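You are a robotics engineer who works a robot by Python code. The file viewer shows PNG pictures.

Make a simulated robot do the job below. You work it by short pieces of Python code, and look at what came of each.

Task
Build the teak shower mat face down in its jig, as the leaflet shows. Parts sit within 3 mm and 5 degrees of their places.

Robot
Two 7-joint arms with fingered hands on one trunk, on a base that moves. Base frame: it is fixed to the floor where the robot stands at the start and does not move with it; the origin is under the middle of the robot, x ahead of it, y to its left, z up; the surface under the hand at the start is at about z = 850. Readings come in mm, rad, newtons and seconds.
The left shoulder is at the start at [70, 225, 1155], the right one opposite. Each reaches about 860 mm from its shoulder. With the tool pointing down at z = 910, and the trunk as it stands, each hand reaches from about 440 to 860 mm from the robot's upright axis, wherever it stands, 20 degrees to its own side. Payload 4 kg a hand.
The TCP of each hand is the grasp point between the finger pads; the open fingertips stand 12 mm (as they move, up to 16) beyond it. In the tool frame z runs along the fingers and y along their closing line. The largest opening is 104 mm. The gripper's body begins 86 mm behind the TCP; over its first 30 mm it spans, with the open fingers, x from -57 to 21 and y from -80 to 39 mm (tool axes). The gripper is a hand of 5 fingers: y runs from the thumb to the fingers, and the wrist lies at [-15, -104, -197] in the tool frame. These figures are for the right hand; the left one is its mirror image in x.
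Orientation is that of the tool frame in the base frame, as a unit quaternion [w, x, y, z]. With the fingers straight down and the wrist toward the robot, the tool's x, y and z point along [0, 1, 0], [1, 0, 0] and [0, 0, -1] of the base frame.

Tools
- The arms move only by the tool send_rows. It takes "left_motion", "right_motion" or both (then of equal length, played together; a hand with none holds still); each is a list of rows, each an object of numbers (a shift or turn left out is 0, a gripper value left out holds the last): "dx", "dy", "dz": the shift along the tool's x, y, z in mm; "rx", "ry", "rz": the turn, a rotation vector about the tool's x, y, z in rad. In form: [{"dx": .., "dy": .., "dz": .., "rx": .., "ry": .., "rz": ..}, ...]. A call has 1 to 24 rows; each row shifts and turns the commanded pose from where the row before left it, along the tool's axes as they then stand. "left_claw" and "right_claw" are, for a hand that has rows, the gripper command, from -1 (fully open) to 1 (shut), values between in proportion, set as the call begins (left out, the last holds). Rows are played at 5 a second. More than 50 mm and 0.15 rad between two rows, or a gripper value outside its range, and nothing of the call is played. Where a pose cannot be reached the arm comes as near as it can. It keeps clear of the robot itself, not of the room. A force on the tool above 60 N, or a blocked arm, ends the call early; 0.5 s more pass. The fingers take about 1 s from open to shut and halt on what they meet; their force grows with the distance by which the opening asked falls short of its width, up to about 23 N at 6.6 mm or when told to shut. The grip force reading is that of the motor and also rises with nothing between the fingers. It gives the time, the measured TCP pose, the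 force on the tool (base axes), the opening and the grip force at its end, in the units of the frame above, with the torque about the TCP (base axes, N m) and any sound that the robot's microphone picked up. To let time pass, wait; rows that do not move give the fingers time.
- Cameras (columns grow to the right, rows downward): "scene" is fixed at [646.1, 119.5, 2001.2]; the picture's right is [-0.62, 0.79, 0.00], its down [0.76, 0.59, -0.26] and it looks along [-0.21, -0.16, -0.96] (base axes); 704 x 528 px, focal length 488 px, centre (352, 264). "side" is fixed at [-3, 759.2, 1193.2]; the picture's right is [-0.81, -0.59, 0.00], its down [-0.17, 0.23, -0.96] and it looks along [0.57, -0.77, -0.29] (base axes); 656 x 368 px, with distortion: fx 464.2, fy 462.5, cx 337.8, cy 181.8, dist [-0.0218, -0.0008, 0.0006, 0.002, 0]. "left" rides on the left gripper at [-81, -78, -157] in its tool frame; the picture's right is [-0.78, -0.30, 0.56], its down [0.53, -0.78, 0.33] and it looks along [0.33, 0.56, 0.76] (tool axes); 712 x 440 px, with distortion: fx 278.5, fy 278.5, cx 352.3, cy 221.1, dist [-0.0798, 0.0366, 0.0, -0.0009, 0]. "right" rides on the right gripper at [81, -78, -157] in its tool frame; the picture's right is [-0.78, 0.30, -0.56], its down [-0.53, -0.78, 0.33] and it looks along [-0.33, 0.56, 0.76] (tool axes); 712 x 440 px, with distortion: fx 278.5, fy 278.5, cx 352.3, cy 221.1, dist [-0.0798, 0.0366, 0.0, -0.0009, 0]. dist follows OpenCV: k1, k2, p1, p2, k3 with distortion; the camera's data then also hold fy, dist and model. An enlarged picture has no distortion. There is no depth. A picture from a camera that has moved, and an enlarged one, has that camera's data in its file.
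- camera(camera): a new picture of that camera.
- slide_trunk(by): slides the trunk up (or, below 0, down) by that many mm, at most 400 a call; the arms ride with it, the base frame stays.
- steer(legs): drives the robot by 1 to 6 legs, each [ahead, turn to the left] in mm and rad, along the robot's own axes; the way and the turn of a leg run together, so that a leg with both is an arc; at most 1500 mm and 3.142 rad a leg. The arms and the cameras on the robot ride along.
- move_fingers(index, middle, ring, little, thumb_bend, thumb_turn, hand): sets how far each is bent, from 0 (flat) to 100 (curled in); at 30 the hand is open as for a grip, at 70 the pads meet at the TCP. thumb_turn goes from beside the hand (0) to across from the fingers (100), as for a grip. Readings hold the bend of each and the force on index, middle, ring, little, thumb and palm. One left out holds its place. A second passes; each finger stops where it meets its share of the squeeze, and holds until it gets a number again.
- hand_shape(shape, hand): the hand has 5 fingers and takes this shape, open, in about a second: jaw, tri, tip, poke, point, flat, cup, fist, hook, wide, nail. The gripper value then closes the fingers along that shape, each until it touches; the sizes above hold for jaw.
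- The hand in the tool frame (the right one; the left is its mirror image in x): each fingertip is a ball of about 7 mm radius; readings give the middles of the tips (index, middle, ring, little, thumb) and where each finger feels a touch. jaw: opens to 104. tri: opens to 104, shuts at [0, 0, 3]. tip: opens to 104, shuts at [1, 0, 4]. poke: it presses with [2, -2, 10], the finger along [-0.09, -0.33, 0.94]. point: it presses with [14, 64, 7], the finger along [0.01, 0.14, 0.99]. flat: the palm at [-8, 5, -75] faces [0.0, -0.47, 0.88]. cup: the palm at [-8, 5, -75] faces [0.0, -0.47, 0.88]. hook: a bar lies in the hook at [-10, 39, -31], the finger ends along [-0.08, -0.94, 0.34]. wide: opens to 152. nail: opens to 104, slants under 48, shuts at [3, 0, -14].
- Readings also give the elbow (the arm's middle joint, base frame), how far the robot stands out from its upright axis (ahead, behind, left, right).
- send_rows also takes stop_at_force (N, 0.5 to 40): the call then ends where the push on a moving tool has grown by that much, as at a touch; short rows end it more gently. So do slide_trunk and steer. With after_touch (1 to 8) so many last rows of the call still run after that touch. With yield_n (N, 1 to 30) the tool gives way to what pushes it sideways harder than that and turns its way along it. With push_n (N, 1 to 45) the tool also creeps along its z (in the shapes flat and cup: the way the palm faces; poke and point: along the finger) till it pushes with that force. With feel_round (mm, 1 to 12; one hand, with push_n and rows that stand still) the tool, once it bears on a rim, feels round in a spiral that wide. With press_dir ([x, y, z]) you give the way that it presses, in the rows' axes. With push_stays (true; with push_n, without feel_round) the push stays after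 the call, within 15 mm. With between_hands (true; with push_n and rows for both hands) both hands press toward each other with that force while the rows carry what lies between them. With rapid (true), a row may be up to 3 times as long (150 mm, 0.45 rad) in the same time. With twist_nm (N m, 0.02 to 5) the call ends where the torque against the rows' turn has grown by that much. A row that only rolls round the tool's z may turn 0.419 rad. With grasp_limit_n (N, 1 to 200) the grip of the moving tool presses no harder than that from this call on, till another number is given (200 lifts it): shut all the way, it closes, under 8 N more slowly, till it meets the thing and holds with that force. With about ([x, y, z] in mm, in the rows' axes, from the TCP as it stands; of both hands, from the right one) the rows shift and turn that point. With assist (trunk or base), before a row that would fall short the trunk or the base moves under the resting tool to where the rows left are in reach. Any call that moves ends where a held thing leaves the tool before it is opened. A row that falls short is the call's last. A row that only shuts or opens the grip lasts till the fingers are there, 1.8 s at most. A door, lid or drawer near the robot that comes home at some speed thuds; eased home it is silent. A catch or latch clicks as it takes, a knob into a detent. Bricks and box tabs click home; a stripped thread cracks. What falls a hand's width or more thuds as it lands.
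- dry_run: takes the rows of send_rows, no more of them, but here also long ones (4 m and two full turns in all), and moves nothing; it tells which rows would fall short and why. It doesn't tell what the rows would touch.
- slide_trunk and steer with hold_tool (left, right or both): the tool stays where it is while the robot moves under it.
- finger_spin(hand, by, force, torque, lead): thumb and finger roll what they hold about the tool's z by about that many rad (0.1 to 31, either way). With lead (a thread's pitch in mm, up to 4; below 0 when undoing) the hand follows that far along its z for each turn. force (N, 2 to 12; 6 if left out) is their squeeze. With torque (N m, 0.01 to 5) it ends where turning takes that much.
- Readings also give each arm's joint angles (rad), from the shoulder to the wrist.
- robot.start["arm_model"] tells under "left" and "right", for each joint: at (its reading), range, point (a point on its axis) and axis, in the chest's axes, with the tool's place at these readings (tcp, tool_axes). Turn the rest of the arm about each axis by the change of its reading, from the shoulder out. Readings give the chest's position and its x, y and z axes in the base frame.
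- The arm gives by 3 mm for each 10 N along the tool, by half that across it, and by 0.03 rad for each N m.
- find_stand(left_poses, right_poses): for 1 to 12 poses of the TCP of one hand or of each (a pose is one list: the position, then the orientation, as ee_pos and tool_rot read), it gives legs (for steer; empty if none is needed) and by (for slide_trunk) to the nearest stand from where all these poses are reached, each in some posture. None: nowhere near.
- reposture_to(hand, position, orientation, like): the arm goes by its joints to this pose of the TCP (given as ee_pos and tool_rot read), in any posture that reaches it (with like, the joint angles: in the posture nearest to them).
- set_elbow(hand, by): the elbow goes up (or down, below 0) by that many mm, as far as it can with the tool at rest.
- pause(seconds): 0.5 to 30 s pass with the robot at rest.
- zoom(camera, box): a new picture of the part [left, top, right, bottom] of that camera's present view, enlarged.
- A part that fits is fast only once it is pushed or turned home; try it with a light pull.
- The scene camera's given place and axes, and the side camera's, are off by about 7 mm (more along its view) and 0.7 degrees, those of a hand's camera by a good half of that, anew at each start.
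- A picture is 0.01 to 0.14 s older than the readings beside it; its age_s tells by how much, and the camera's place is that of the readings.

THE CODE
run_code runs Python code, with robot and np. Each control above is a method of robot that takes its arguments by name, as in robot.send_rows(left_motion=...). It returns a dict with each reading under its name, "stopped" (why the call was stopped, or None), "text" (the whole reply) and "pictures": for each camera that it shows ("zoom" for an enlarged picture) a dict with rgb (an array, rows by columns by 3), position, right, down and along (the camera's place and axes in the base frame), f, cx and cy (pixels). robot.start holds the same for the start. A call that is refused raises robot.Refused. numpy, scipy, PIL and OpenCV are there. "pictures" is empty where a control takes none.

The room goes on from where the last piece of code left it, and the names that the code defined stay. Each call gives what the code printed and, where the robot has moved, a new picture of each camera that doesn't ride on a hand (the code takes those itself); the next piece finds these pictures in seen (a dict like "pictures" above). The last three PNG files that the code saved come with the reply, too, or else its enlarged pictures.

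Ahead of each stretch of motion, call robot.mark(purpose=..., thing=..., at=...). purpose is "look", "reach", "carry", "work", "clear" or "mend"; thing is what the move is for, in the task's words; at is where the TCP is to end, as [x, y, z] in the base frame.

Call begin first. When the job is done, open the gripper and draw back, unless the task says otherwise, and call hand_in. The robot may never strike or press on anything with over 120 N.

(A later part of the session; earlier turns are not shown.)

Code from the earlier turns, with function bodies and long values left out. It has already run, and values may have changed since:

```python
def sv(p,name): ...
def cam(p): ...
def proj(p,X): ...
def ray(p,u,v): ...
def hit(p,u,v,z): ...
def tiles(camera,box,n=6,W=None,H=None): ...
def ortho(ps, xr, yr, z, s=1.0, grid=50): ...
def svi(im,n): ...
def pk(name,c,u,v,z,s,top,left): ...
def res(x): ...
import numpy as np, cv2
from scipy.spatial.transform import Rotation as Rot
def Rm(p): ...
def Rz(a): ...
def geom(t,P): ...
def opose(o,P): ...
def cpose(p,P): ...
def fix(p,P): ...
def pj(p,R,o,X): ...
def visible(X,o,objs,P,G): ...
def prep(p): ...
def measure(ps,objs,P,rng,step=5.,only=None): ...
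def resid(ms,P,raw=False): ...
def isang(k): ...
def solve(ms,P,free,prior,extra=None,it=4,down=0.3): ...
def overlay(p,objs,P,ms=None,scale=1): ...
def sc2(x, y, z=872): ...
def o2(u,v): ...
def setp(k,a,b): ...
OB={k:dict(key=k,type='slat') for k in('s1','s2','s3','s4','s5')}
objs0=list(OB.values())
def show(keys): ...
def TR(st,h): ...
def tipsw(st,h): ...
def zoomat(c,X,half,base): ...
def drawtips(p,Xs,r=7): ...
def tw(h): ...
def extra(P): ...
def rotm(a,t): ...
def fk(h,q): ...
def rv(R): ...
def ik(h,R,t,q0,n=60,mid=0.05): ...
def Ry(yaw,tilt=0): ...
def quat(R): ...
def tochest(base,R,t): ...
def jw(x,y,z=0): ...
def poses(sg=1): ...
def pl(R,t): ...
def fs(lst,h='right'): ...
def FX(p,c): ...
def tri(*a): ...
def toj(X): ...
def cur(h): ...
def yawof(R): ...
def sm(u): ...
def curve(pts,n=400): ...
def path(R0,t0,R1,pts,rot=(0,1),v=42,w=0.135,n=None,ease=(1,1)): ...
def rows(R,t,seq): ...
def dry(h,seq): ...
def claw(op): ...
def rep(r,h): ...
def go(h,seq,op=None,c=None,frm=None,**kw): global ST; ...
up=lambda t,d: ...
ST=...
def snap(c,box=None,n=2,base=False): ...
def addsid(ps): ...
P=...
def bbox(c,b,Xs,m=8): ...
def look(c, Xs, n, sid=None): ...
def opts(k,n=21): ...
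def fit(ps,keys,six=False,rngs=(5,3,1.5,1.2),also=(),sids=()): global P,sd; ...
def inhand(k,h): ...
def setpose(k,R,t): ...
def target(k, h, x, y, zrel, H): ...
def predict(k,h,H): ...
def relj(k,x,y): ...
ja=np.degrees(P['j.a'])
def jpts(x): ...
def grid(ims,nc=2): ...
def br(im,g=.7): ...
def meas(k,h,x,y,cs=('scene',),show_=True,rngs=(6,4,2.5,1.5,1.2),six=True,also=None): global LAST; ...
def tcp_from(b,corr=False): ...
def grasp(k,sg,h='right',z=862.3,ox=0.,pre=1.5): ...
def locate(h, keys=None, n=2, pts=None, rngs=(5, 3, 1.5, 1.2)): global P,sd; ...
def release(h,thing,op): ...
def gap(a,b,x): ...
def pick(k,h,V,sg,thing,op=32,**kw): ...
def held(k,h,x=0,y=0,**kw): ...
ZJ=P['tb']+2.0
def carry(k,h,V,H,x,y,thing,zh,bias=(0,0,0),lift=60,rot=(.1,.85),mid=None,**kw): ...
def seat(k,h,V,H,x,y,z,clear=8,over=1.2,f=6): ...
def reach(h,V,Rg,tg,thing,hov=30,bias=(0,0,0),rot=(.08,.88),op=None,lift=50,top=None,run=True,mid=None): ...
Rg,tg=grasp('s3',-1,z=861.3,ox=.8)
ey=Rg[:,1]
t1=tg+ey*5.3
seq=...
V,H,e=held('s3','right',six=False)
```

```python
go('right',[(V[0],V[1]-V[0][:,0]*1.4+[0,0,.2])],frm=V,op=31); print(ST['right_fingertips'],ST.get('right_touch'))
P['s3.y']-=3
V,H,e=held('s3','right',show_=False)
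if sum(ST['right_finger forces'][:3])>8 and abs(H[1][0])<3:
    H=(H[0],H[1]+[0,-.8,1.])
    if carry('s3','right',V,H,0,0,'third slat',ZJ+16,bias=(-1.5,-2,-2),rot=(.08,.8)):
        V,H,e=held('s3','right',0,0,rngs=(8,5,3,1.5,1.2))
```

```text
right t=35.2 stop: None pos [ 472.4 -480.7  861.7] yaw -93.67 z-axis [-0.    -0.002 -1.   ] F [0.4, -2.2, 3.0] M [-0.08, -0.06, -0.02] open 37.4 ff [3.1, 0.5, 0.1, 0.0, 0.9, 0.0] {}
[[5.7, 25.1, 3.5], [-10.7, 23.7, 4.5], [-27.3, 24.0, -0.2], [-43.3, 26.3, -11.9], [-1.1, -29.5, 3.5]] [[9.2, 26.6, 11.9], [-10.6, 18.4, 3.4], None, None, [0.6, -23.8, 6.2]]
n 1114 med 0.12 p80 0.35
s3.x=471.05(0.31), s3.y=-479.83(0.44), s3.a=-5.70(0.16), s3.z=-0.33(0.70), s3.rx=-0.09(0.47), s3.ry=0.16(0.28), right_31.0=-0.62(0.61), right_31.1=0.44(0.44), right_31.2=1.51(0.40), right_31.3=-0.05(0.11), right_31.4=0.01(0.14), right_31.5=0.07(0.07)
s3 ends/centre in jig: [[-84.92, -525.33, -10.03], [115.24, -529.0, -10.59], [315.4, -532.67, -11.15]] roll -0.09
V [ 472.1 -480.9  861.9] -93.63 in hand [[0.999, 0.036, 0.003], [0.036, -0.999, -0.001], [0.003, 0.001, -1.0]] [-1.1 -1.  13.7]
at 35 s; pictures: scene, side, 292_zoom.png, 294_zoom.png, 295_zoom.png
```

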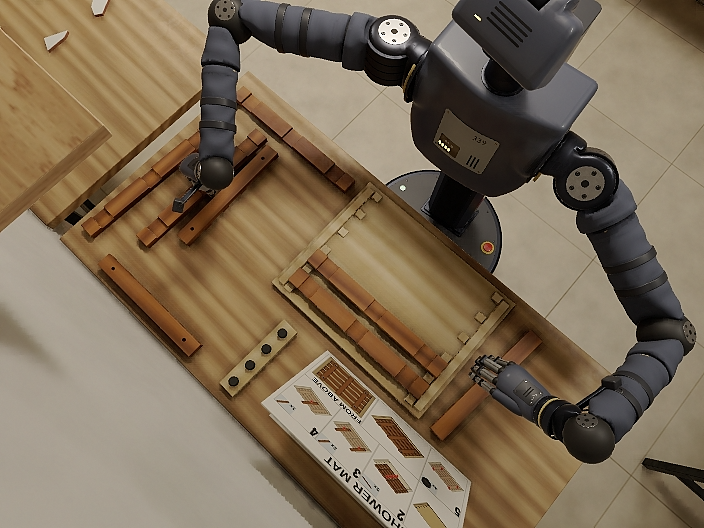

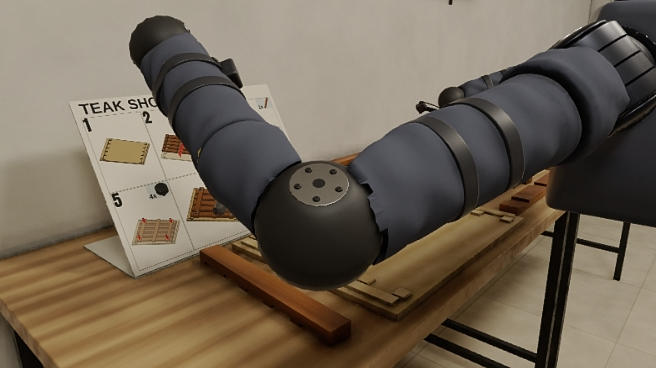

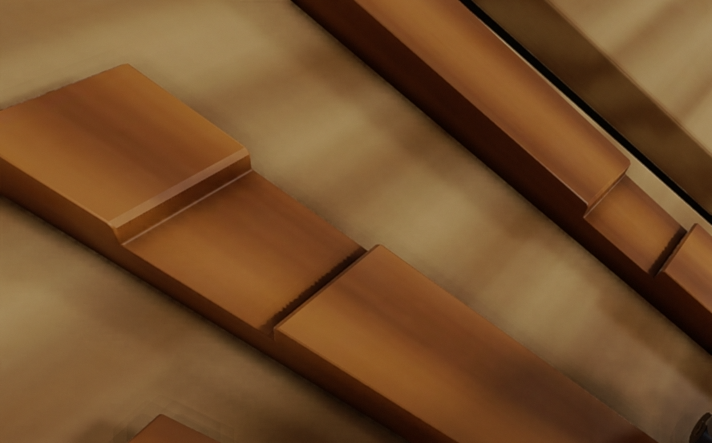

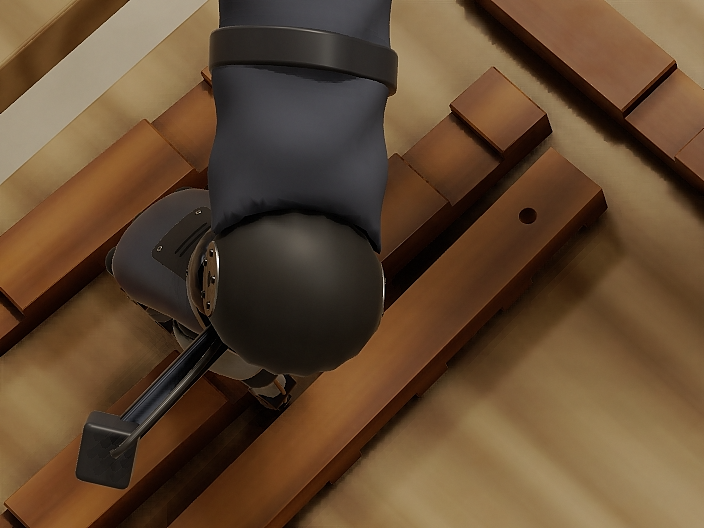

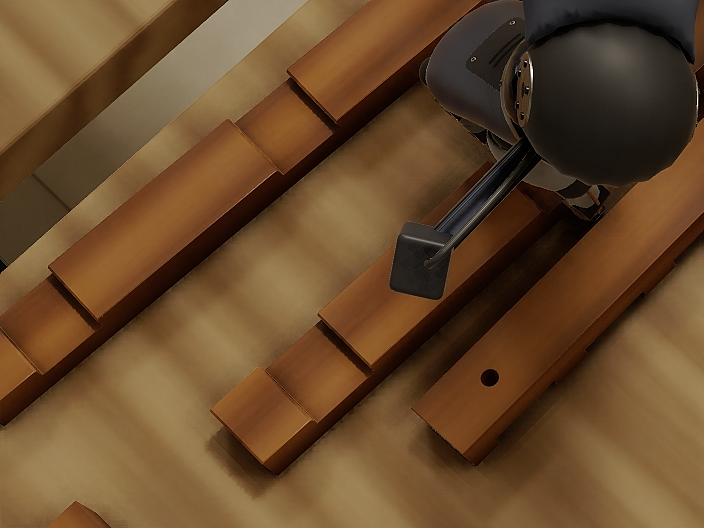

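```python
ST=robot.pause(seconds=0.5); rep(ST,'right'); print(ST['right_fingertips'],ST.get('right_touch'))
V,H,e=held('s3','right',show_=True)
if ST['right_finger forces'][4]>7 and abs(H[1][0])<3:
    H=(H[0],H[1]+[0,-.5,1.])
    if carry('s3','right',V,H,0,0,'third slat',ZJ+16,bias=(-1.5,-2,-2),rot=(.08,.8)):
        V,H,e=held('s3','right',0,0,rngs=(8,5,3,1.5,1.2))
```

```text
right t=35.7 stop: None pos [ 472.5 -480.9  861.3] yaw -93.67 z-axis [-0.    -0.004 -1.   ] F [0.7, -0.8, 3.3] M [-0.11, -0.09, 0.04] open 33.2 ff [14.5, 5.1, 3.0, 0.0, 18.3, 0.1] {}
[[5.6, 23.8, 4.0], [-11.4, 24.2, 2.9], [-26.8, 23.0, -0.9], [-43.5, 22.4, -11.3], [1.0, -24.7, 3.5]] [[6.8, 21.8, 6.9], [-10.6, 19.3, 2.7], [-26.8, 18.1, 0.0], None, [1.0, -20.2, 2.8]]
n 1126 med 0.13 p80 0.37
s3.x=471.17(0.31), s3.y=-481.32(0.42), s3.a=-7.37(0.15), s3.z=-0.24(0.67), s3.rx=0.26(0.44), s3.ry=0.14(0.27), right_33.0=-0.53(0.60), right_33.1=0.37(0.44), right_33.2=1.71(0.39), right_33.3=-0.06(0.11), right_33.4=0.01(0.14), right_33.5=0.11(0.07)
s3 ends/centre in jig: [[-84.49, -520.99, -10.02], [115.48, -530.48, -10.51], [315.45, -539.96, -11.0]] roll 0.26
V [ 472.  -481.3  861.4] -93.59 in hand [[0.998, 0.066, 0.002], [0.066, -0.998, 0.006], [0.003, -0.006, -1.0]] [-0.9  0.1 13.1]
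20 [397.94270041  55.59668117 888.91957298] -0.8696337510901079 every row is in reach
right fi
right t=40.1 stop: None pos [398.4  58.  888.1] yaw -0.65 z-axis [ 0.008 -0.    -1.   ] F [0.0, 0.3, -1.6] M [0.01, 0.03, -0.02] open 34.0 ff [5.4, 2.1, 1.5, 0.1, 9.0, 0.0] {}
n 1612 med 0.18 p80 0.66
s3.x=397.06(0.20), s3.y=58.05(0.24), s3.a=86.07(0.05), s3.z=25.80(0.38), s3.rx=-1.69(0.56), s3.ry=0.01(0.17), right_35.0=-1.71(0.60), right_35.1=0.86(0.50), right_35.2=0.32(0.31), right_35.3=0.14(0.10), right_35.4=-0.05(0.11), right_35.5=-0.02(0.07)
s3 ends/centre in jig: [[0.4, -199.07, 15.56], [-2.12, 1.11, 15.53], [-4.65, 201.29, 15.5]] roll -1.69
V [397.   58.9 888.6] -0.66 in hand [[0.998, 0.057, 0.001], [0.057, -0.998, -0.019], [-0.0, 0.019, -1.0]] [-0.8 -0.1 14.2]
at 40 s; pictures: scene, side, a.png
```

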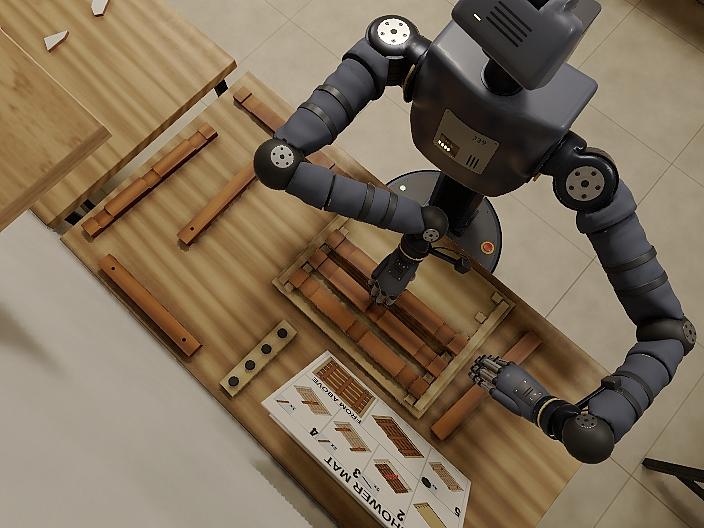

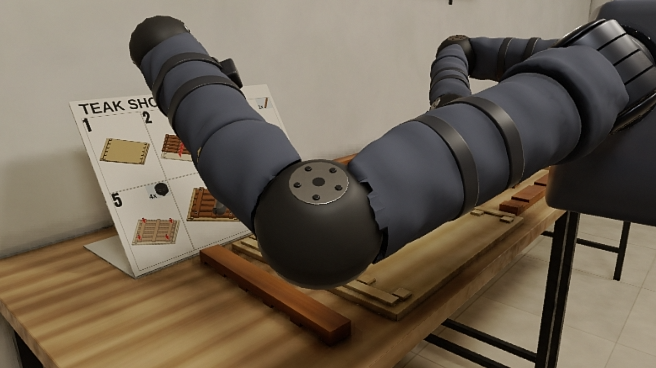

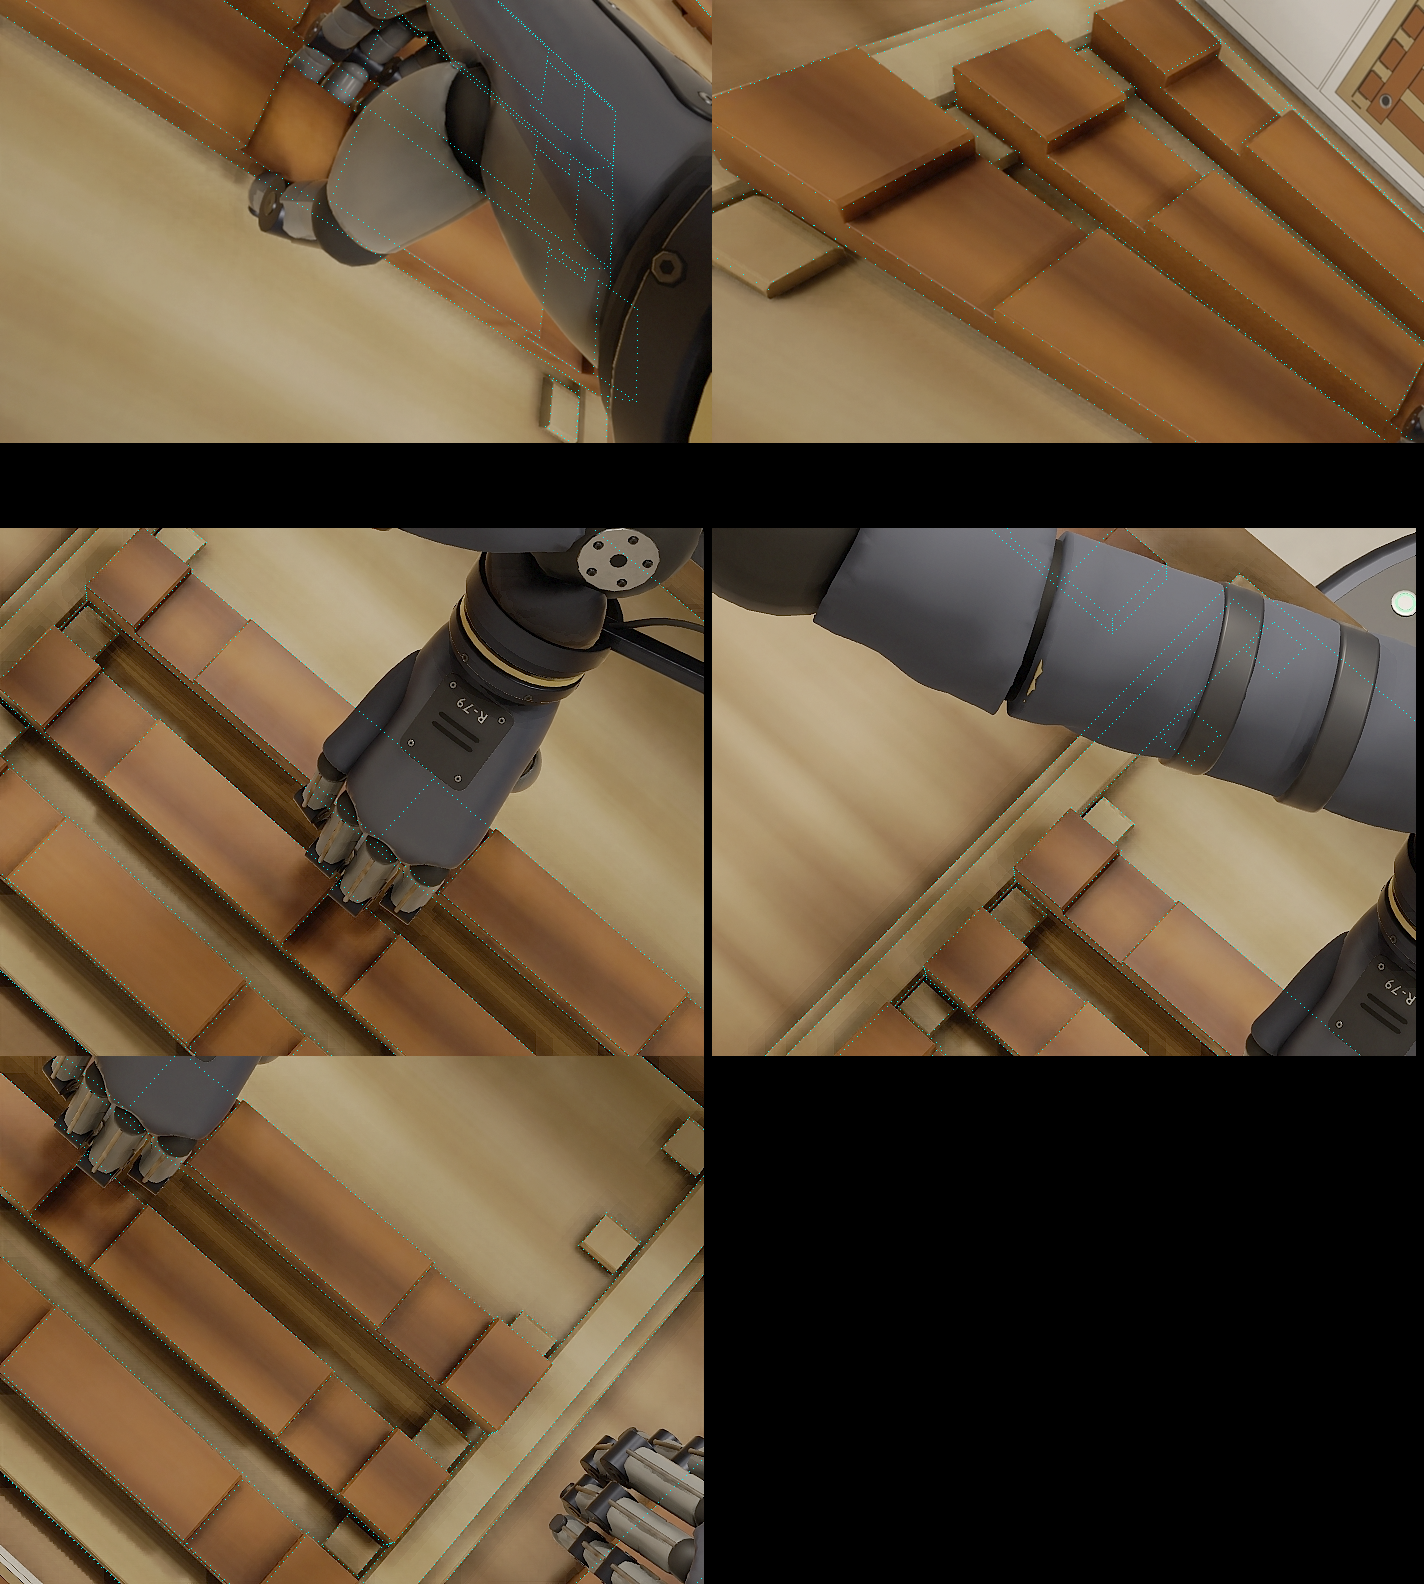

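```python
P['s3.rx']*=.4; Ro,to=opose(OB['s3'],P); H=(V[0].T@Ro,V[0].T@(to-V[1]))
seat('s3','right',V,H,-.4,0,ZJ,over=.6)
V,H,e=held('s3','right',0,0)
R4,t4=grasp('s4',-1,z=862.2,ox=.8,pre=2.5); Rs=Ry(ja+2.5)
print(dry('right',[(V[0],up(V[1],60)),(R4,up(t4,60)),(R4,t4),(R4,up(t4,60)),(Rs,jw(-62,0,930)),(Rs,jw(-62,0,875))]))
print(dry('right',[(V[0],up(V[1],60)),(Rs,jw(-124,0,930)),(Rs,jw(-124,0,875))]))
```

```text
right t=41.4 stop: None pos [400.8  54.7 877. ] yaw -1.78 z-axis [ 0.003 -0.    -1.   ] F [0.2, -1.0, 1.8] M [-0.07, -0.17, -0.03] open 34.3 ff [5.5, 2.7, 5.3, 0.1, 9.5, 0.0] {}
n 1915 med 0.14 p80 0.59
s3.x=398.19(0.18), s3.y=56.37(0.24), s3.a=85.37(0.04), s3.z=12.90(0.34), s3.rx=-1.08(0.50), s3.ry=0.47(0.15), right_37.0=-1.00(0.59), right_37.1=1.25(0.42), right_37.2=0.73(0.29), right_37.3=0.12(0.09), right_37.4=0.06(0.11), right_37.5=0.03(0.06)
s3 ends/centre in jig: [[-0.79, -200.66, 4.28], [-0.86, -0.47, 2.64], [-0.94, 199.72, 1.0]] roll -1.08
V [398.4  57.6 875.7] -1.68 in hand [[0.999, 0.051, 0.009], [0.051, -0.999, -0.015], [0.008, 0.016, -1.0]] [-1.2 -0.3 14.3]
every row is in reach
right fingertips at the last pose, as now bent (base frame): [[360.0, 66.0, 869.0], [360.0, 50.0, 869.0], [357.0, 33.0, 873.0], [356.0, 18.0, 885.0], [309.0, 63.0, 870.0]]
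right hand would fall short: row 2, 3 (row 2: the arm would meet the robot's body; short by 9.0 mm and 0.0 rad; the last pose is in reach with the trunk moved by 150.0 mm; with assist the robot looks for a place from which the rows are in reach)
right fingertips at the last pose, as now bent (base frame): [[299.0, 71.0, 869.0], [298.0, 55.0, 869.0], [296.0, 38.0, 873.0], [294.0, 23.0, 885.0], [247.0, 68.0, 871.0]]
at 42 s; pictures: scene, side, a.png
```

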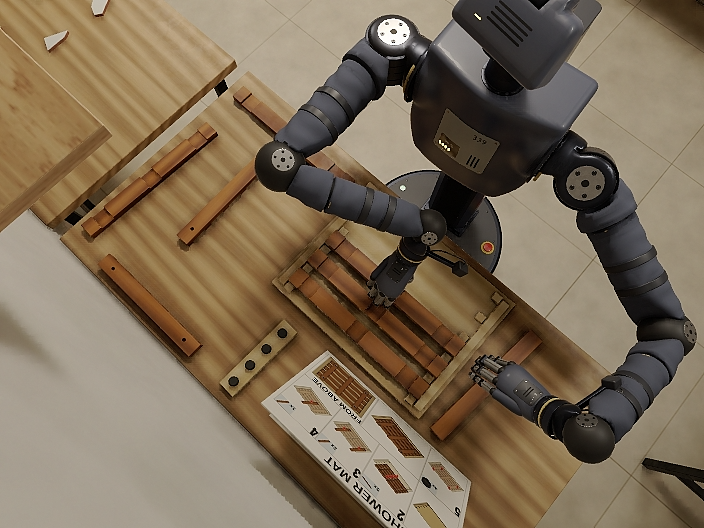

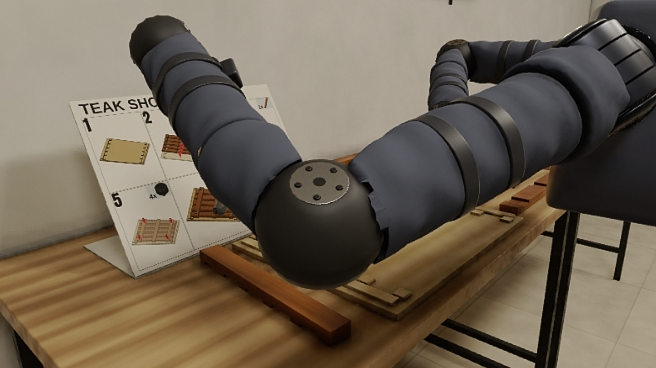

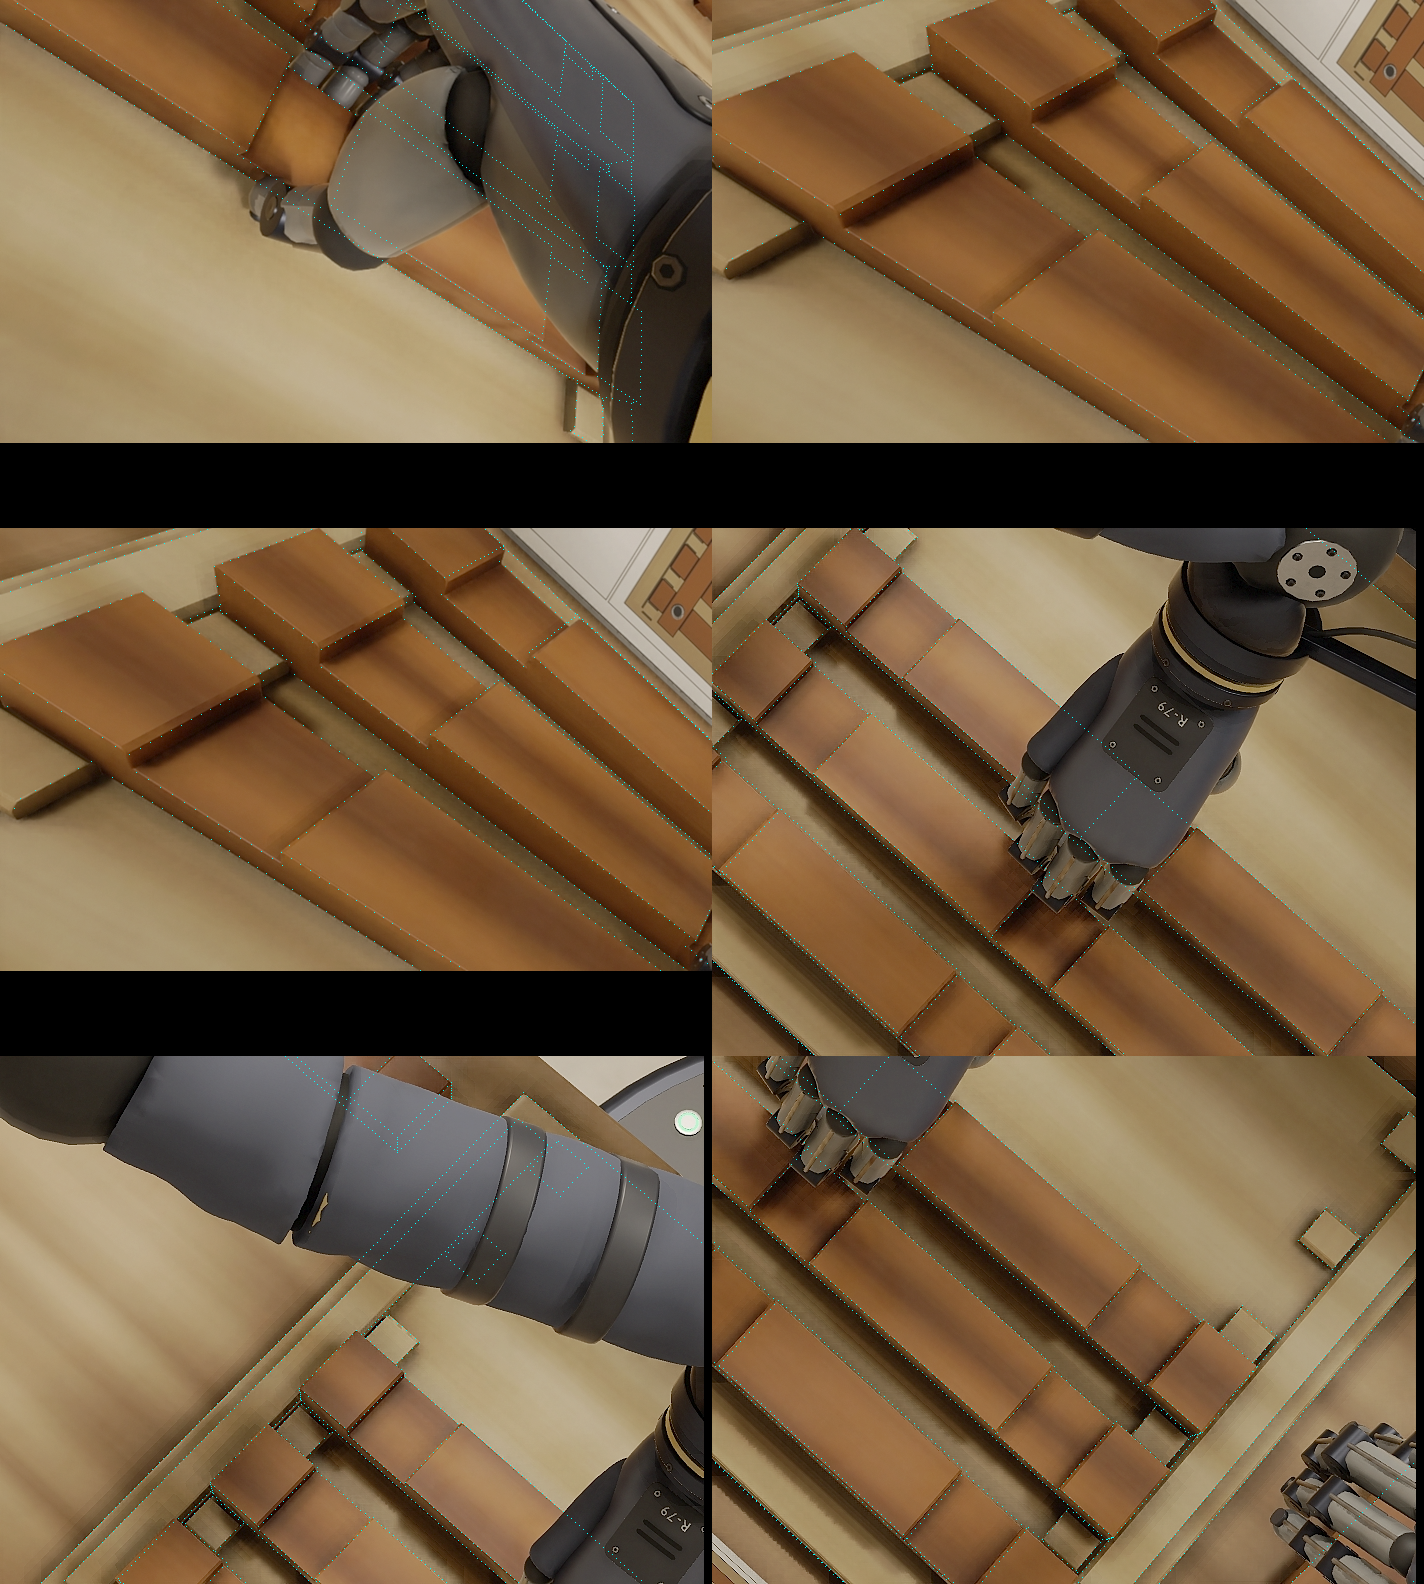

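```python
Rg,tg=grasp('s4',-1,z=862.2,ox=.8,pre=2.5)
V2=(V[0],V[1]+[-1.5,0,1.])
if reach('right',V2,Rg,tg,'fourth slat',hov=30,bias=(1,2,1),run=False):
    robot.mark(purpose='clear',thing='third slat',at=[float(v) for v in V2[1]])
    go('right',[V2,V2],frm=V,op=43)
    reach('right',V2,Rg,tg,'fourth slat',hov=30,bias=(1,2,1))
    bS,q2=look('scene',np.r_[opts('s4'),opts('rB'),opts('s5')],5); ms=fit(q2,['s4','rB','s5'],rngs=(4,2,1.3))
    V,b,q=locate('right',pts=opts('s4')); svi(br(overlay(b,objs0,P,scale=2)),'b.png')
    e=meas('s3',None,0,0,cs=('scene','left'),show_=True)
```

```text
19 [ 537.43993074 -597.36870247  893.2       ] every row is in reach
right fi
right t=42.4 stop: None pos [398.   54.4 875.8] yaw -1.78 z-axis [-0.001  0.001 -1.   ] F [-0.2, 0.3, 1.3] M [-0.01, -0.05, -0.01] open 41.4 ff [0.0, 0.1, 1.3, 0.1, 0.0, 0.0] {}
19 [ 537.43993074 -597.36870247  893.2       ] every row is in reach
right fi
right t=47.4 stop: None pos [ 540.8 -599.7  886.3] yaw -94.81 z-axis [-0.008  0.    -1.   ] F [-0.3, 0.2, -0.7] M [0.0, -0.02, -0.03] open 42.4 ff [0.1, 0.0, 0.0, 0.1, 0.0, 0.1] {}
n 1376 med 0.08 p80 0.23
s4.x=535.73(0.19), s4.y=-598.07(0.09), s4.a=-7.28(0.04), rB.x=448.35(0.20), rB.y=-415.30(0.12), rB.a=-2.95(0.08), s5.x=230.71(0.07), s5.y=-389.61(0.25), s5.a=85.48(0.04)
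n 252 med 0.10 p80 0.38
right_40.0=1.07(0.78), right_40.1=0.42(0.62), right_40.2=2.56(0.41), right_40.3=0.03(0.14), right_40.4=0.06(0.14), right_40.5=-0.08(0.07)
vision tcp [ 540.7 -600.3  888. ] -94.78 read [ 540.8 -599.7  886.3]
n 3539 med 0.34 p80 0.87
s3.x=397.93(0.18), s3.y=55.90(0.23), s3.a=85.41(0.03), s3.z=10.71(0.27), s3.rx=-0.66(0.58), s3.ry=0.23(0.09), left_42.0=4.34(0.21), left_42.1=-0.10(0.27), left_42.2=-1.10(0.35), left_42.3=0.03(0.03), left_42.4=-0.45(0.02), left_42.5=-0.15(0.03)
s3 ends/centre in jig: [[-0.89, -201.15, 1.25], [-1.08, -0.96, 0.45], [-1.28, 199.23, -0.35]] roll -0.66
at 47 s; pictures: scene, side, b.png, a.png
```

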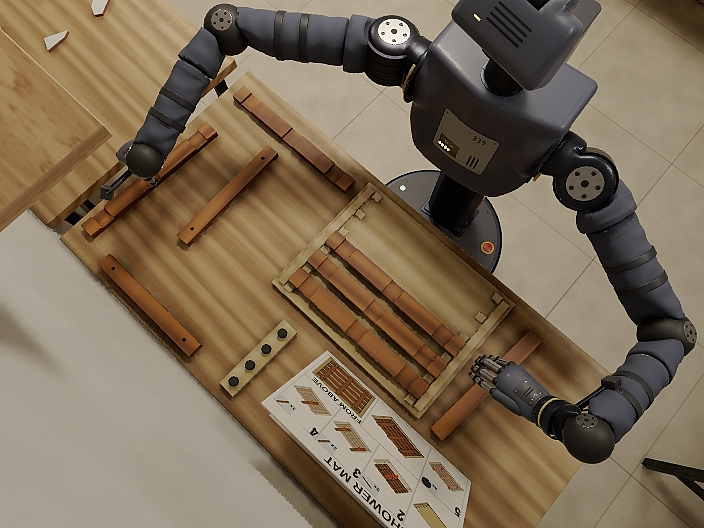

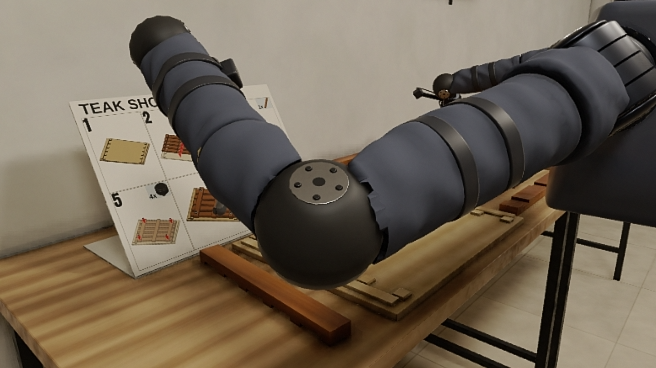

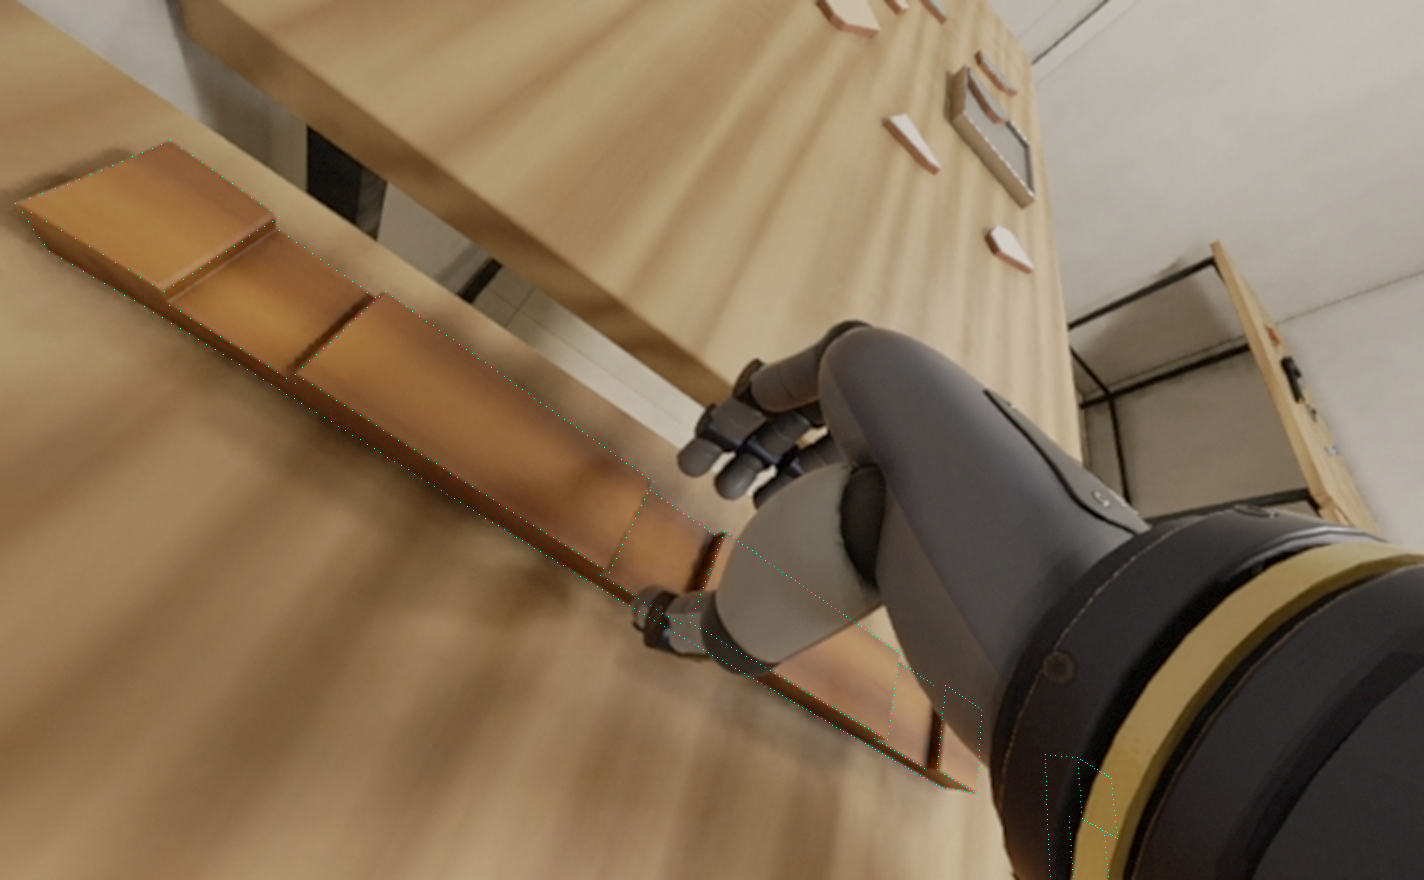

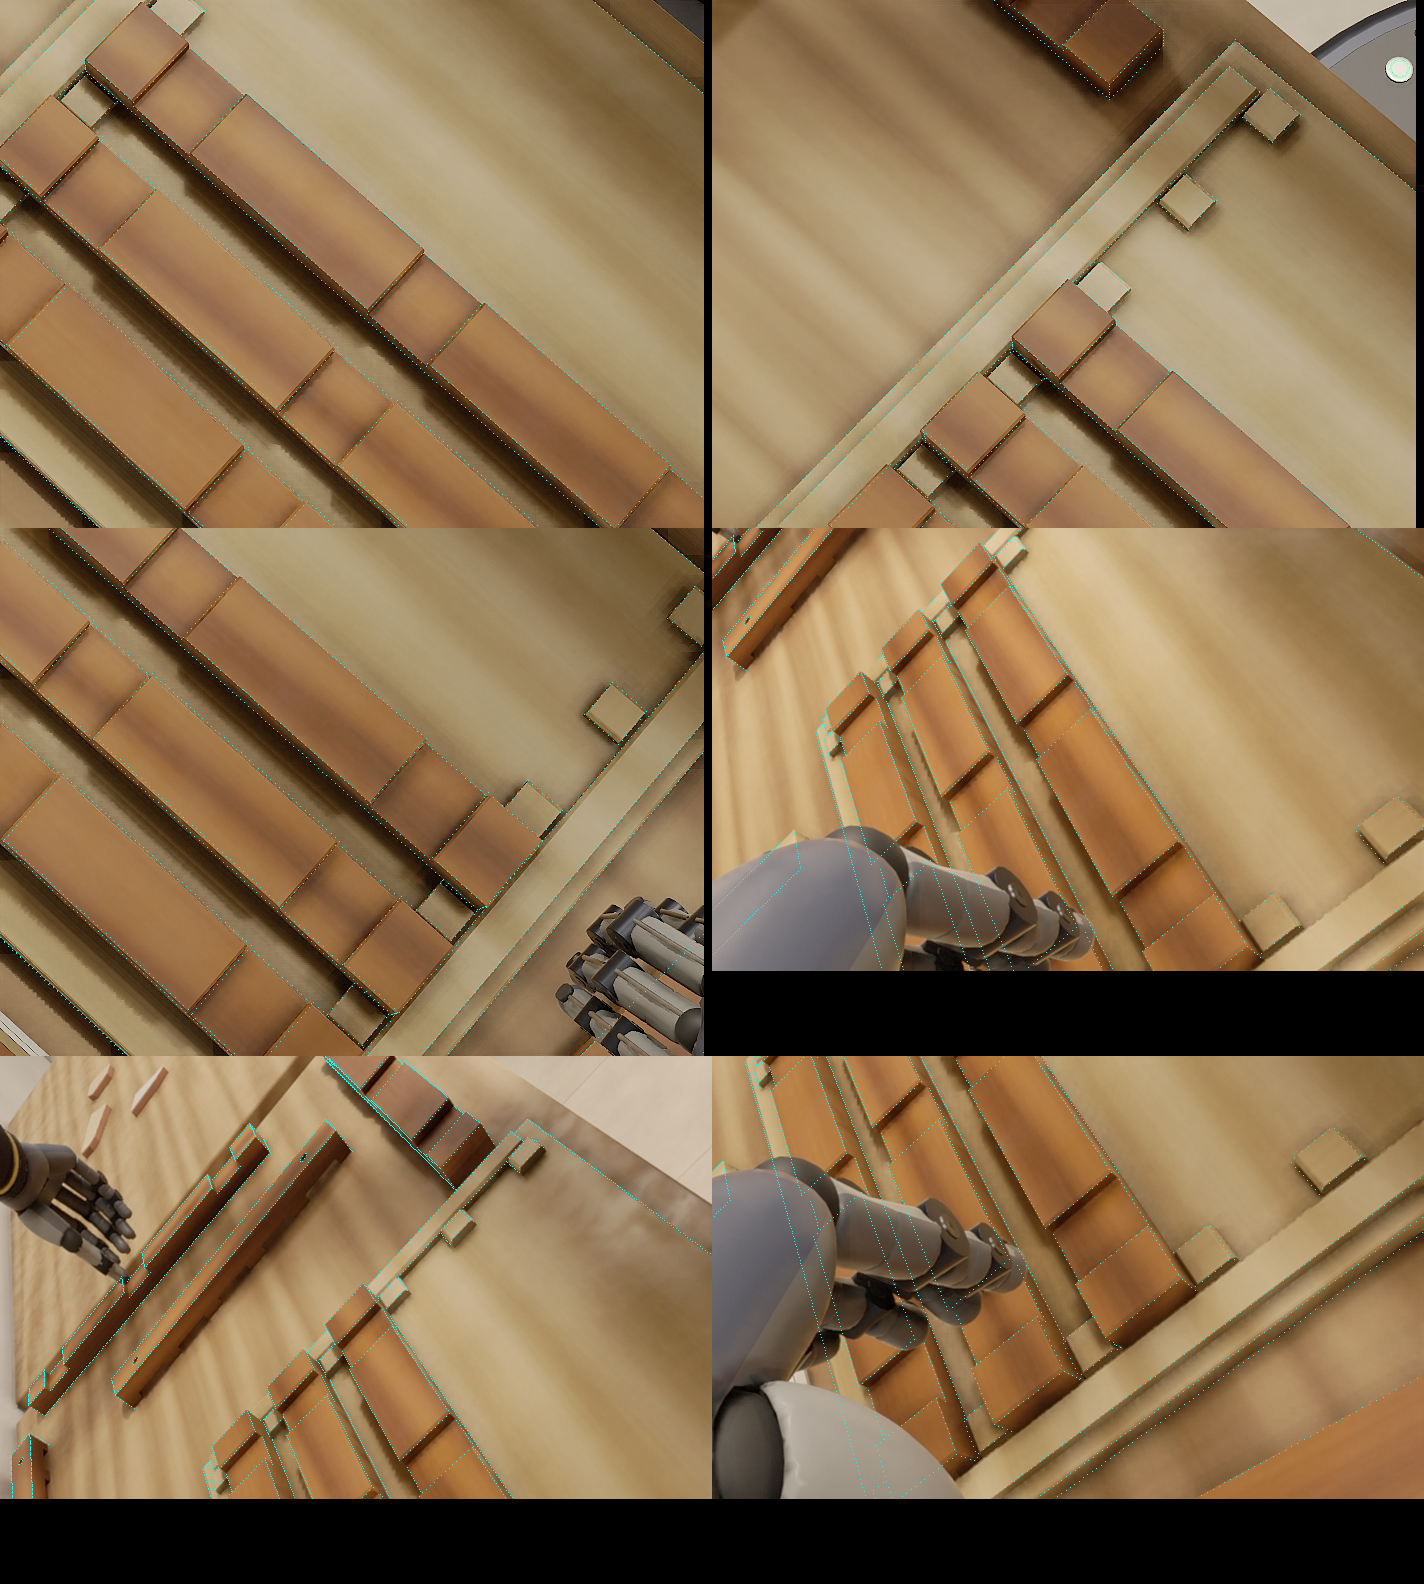

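```python
def pick(k,h,V,sg,thing,op=31,pre_op=None,**kw):
    Rg,tg=grasp(k,sg,h,**kw); dz=V[1][2]-tg[2]
    robot.mark(purpose='reach',thing=thing,at=[float(v) for v in tg])
    seq=[(Rot.from_rotvec(rv(Rg@V[0].T)*.7).as_matrix()@V[0],np.r_[(V[1]+(tg-V[1])*.7)[:2],tg[2]+dz*.92]),(Rg,up(tg,dz*.65)),(Rg,up(tg,dz*.25)),(Rg,tg)]
    go(h,seq,frm=V,op=pre_op); print(tg)
    if ST['stopped'] is None and abs(ST[h+'_contact_force'][2])<6 and max(ST[h+'_finger forces'])<5:
        go(h,[cur(h)],op=op); print(ST[h+'_fingertips'],ST.get(h+'_touch')); return True
    return False
if pick('s4','right',V,-1,'fourth slat',pre_op=52,z=862.2,ox=.8,pre=2.5):
    V,H,e=held('s4','right',show_=True,rngs=(8,5,3,1.5,1.2))
    if ST['right_finger forces'][4]>7 and abs(H[1][0]+.8)<2 and H[1][2]<14.8:
        H=(H[0],H[1]+[0,-.3,1.])
        if carry('s4','right',V,H,-P['pt'],0,'fourth slat',ZJ+16,bias=(1,-2,-4),rot=(.08,.8)):
            V,H,e=held('s4','right',-P['pt'],0,rngs=(8,5,3,1.5,1.2))
```

```text
right t=48.7 stop: None pos [ 536.1 -598.3  863.5] yaw -94.70 z-axis [ 0.     0.006 -1.   ] F [0.1, 0.3, 0.9] M [-0.04, 0.0, 0.02] open 51.0 ff [0.0, 0.0, 0.0, 0.1, 0.0, 0.0] {}
[ 536.42816123 -599.3360538   862.2       ]
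right t=50.0 stop: None pos [ 535.1 -598.9  862.4] yaw -94.59 z-axis [-0.002  0.006 -1.   ] F [0.6, -0.2, 0.4] M [-0.01, 0.02, 0.02] open 33.0 ff [9.4, 5.1, 2.9, 0.1, 17.1, 0.0] {}
[[6.6, 23.5, 3.8], [-11.4, 23.7, 3.7], [-27.9, 23.4, 1.0], [-42.1, 20.4, -12.8], [0.5, -26.1, 2.6]] [[7.1, 18.9, 3.9], [-10.9, 18.9, 4.0], [-27.1, 17.7, 1.3], None, [0.4, -21.1, 3.3]]
n 562 med 0.08 p80 0.17
s4.x=536.08(0.31), s4.y=-598.21(0.68), s4.a=-7.91(0.20), s4.z=0.79(0.99), s4.rx=0.02(0.46), s4.ry=0.17(0.31), right_43.0=0.29(0.72), right_43.1=-0.54(0.58), right_43.2=0.33(1.01), right_43.3=0.04(0.15), right_43.4=0.02(0.15), right_43.5=-0.04(0.09)
s4 ends/centre in jig: [[-10.22, -630.35, -8.88], [189.65, -641.72, -9.47], [389.53, -653.09, -10.06]] roll 0.02
V [ 535.4 -598.6  863.7] -94.68 in hand [[0.998, 0.056, -0.001], [0.056, -0.998, -0.004], [-0.002, 0.004, -1.0]] [ 0.8 -0.3 14.3]
23 [338.81176602  59.06579422 888.16032661] -1.4216300531572656 every row is in reach
right fi
right t=55.1 stop: None pos [339.3  60.2 885.7] yaw -1.46 z-axis [ 0.001 -0.001 -1.   ] F [0.2, 0.7, -2.0] M [0.04, -0.01, -0.01] open 32.5 ff [2.5, 1.6, 0.3, 0.0, 4.7, 0.0] {}
n 1663 med 0.21 p80 0.98
s4.x=335.75(0.25), s4.y=61.55(0.29), s4.a=84.97(0.06), s4.z=23.37(0.39), s4.rx=-1.92(0.70), s4.ry=0.57(0.19), right_45.0=-1.88(0.65), right_45.1=1.89(0.52), right_45.2=0.36(0.35), right_45.3=0.10(0.10), right_45.4=-0.11(0.12), right_45.5=-0.13(0.08)
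s4 ends/centre in jig: [[-2.72, -200.55, 15.1], [-1.35, -0.37, 13.1], [0.03, 199.81, 11.1]] roll -1.92
V [335.5  61.8 886.3] -1.30 in hand [[0.998, 0.065, 0.008], [0.065, -0.997, -0.031], [0.006, 0.031, -0.999]] [-0.2  0.2 14.4]
at 55 s; pictures: scene, side, a.png
```

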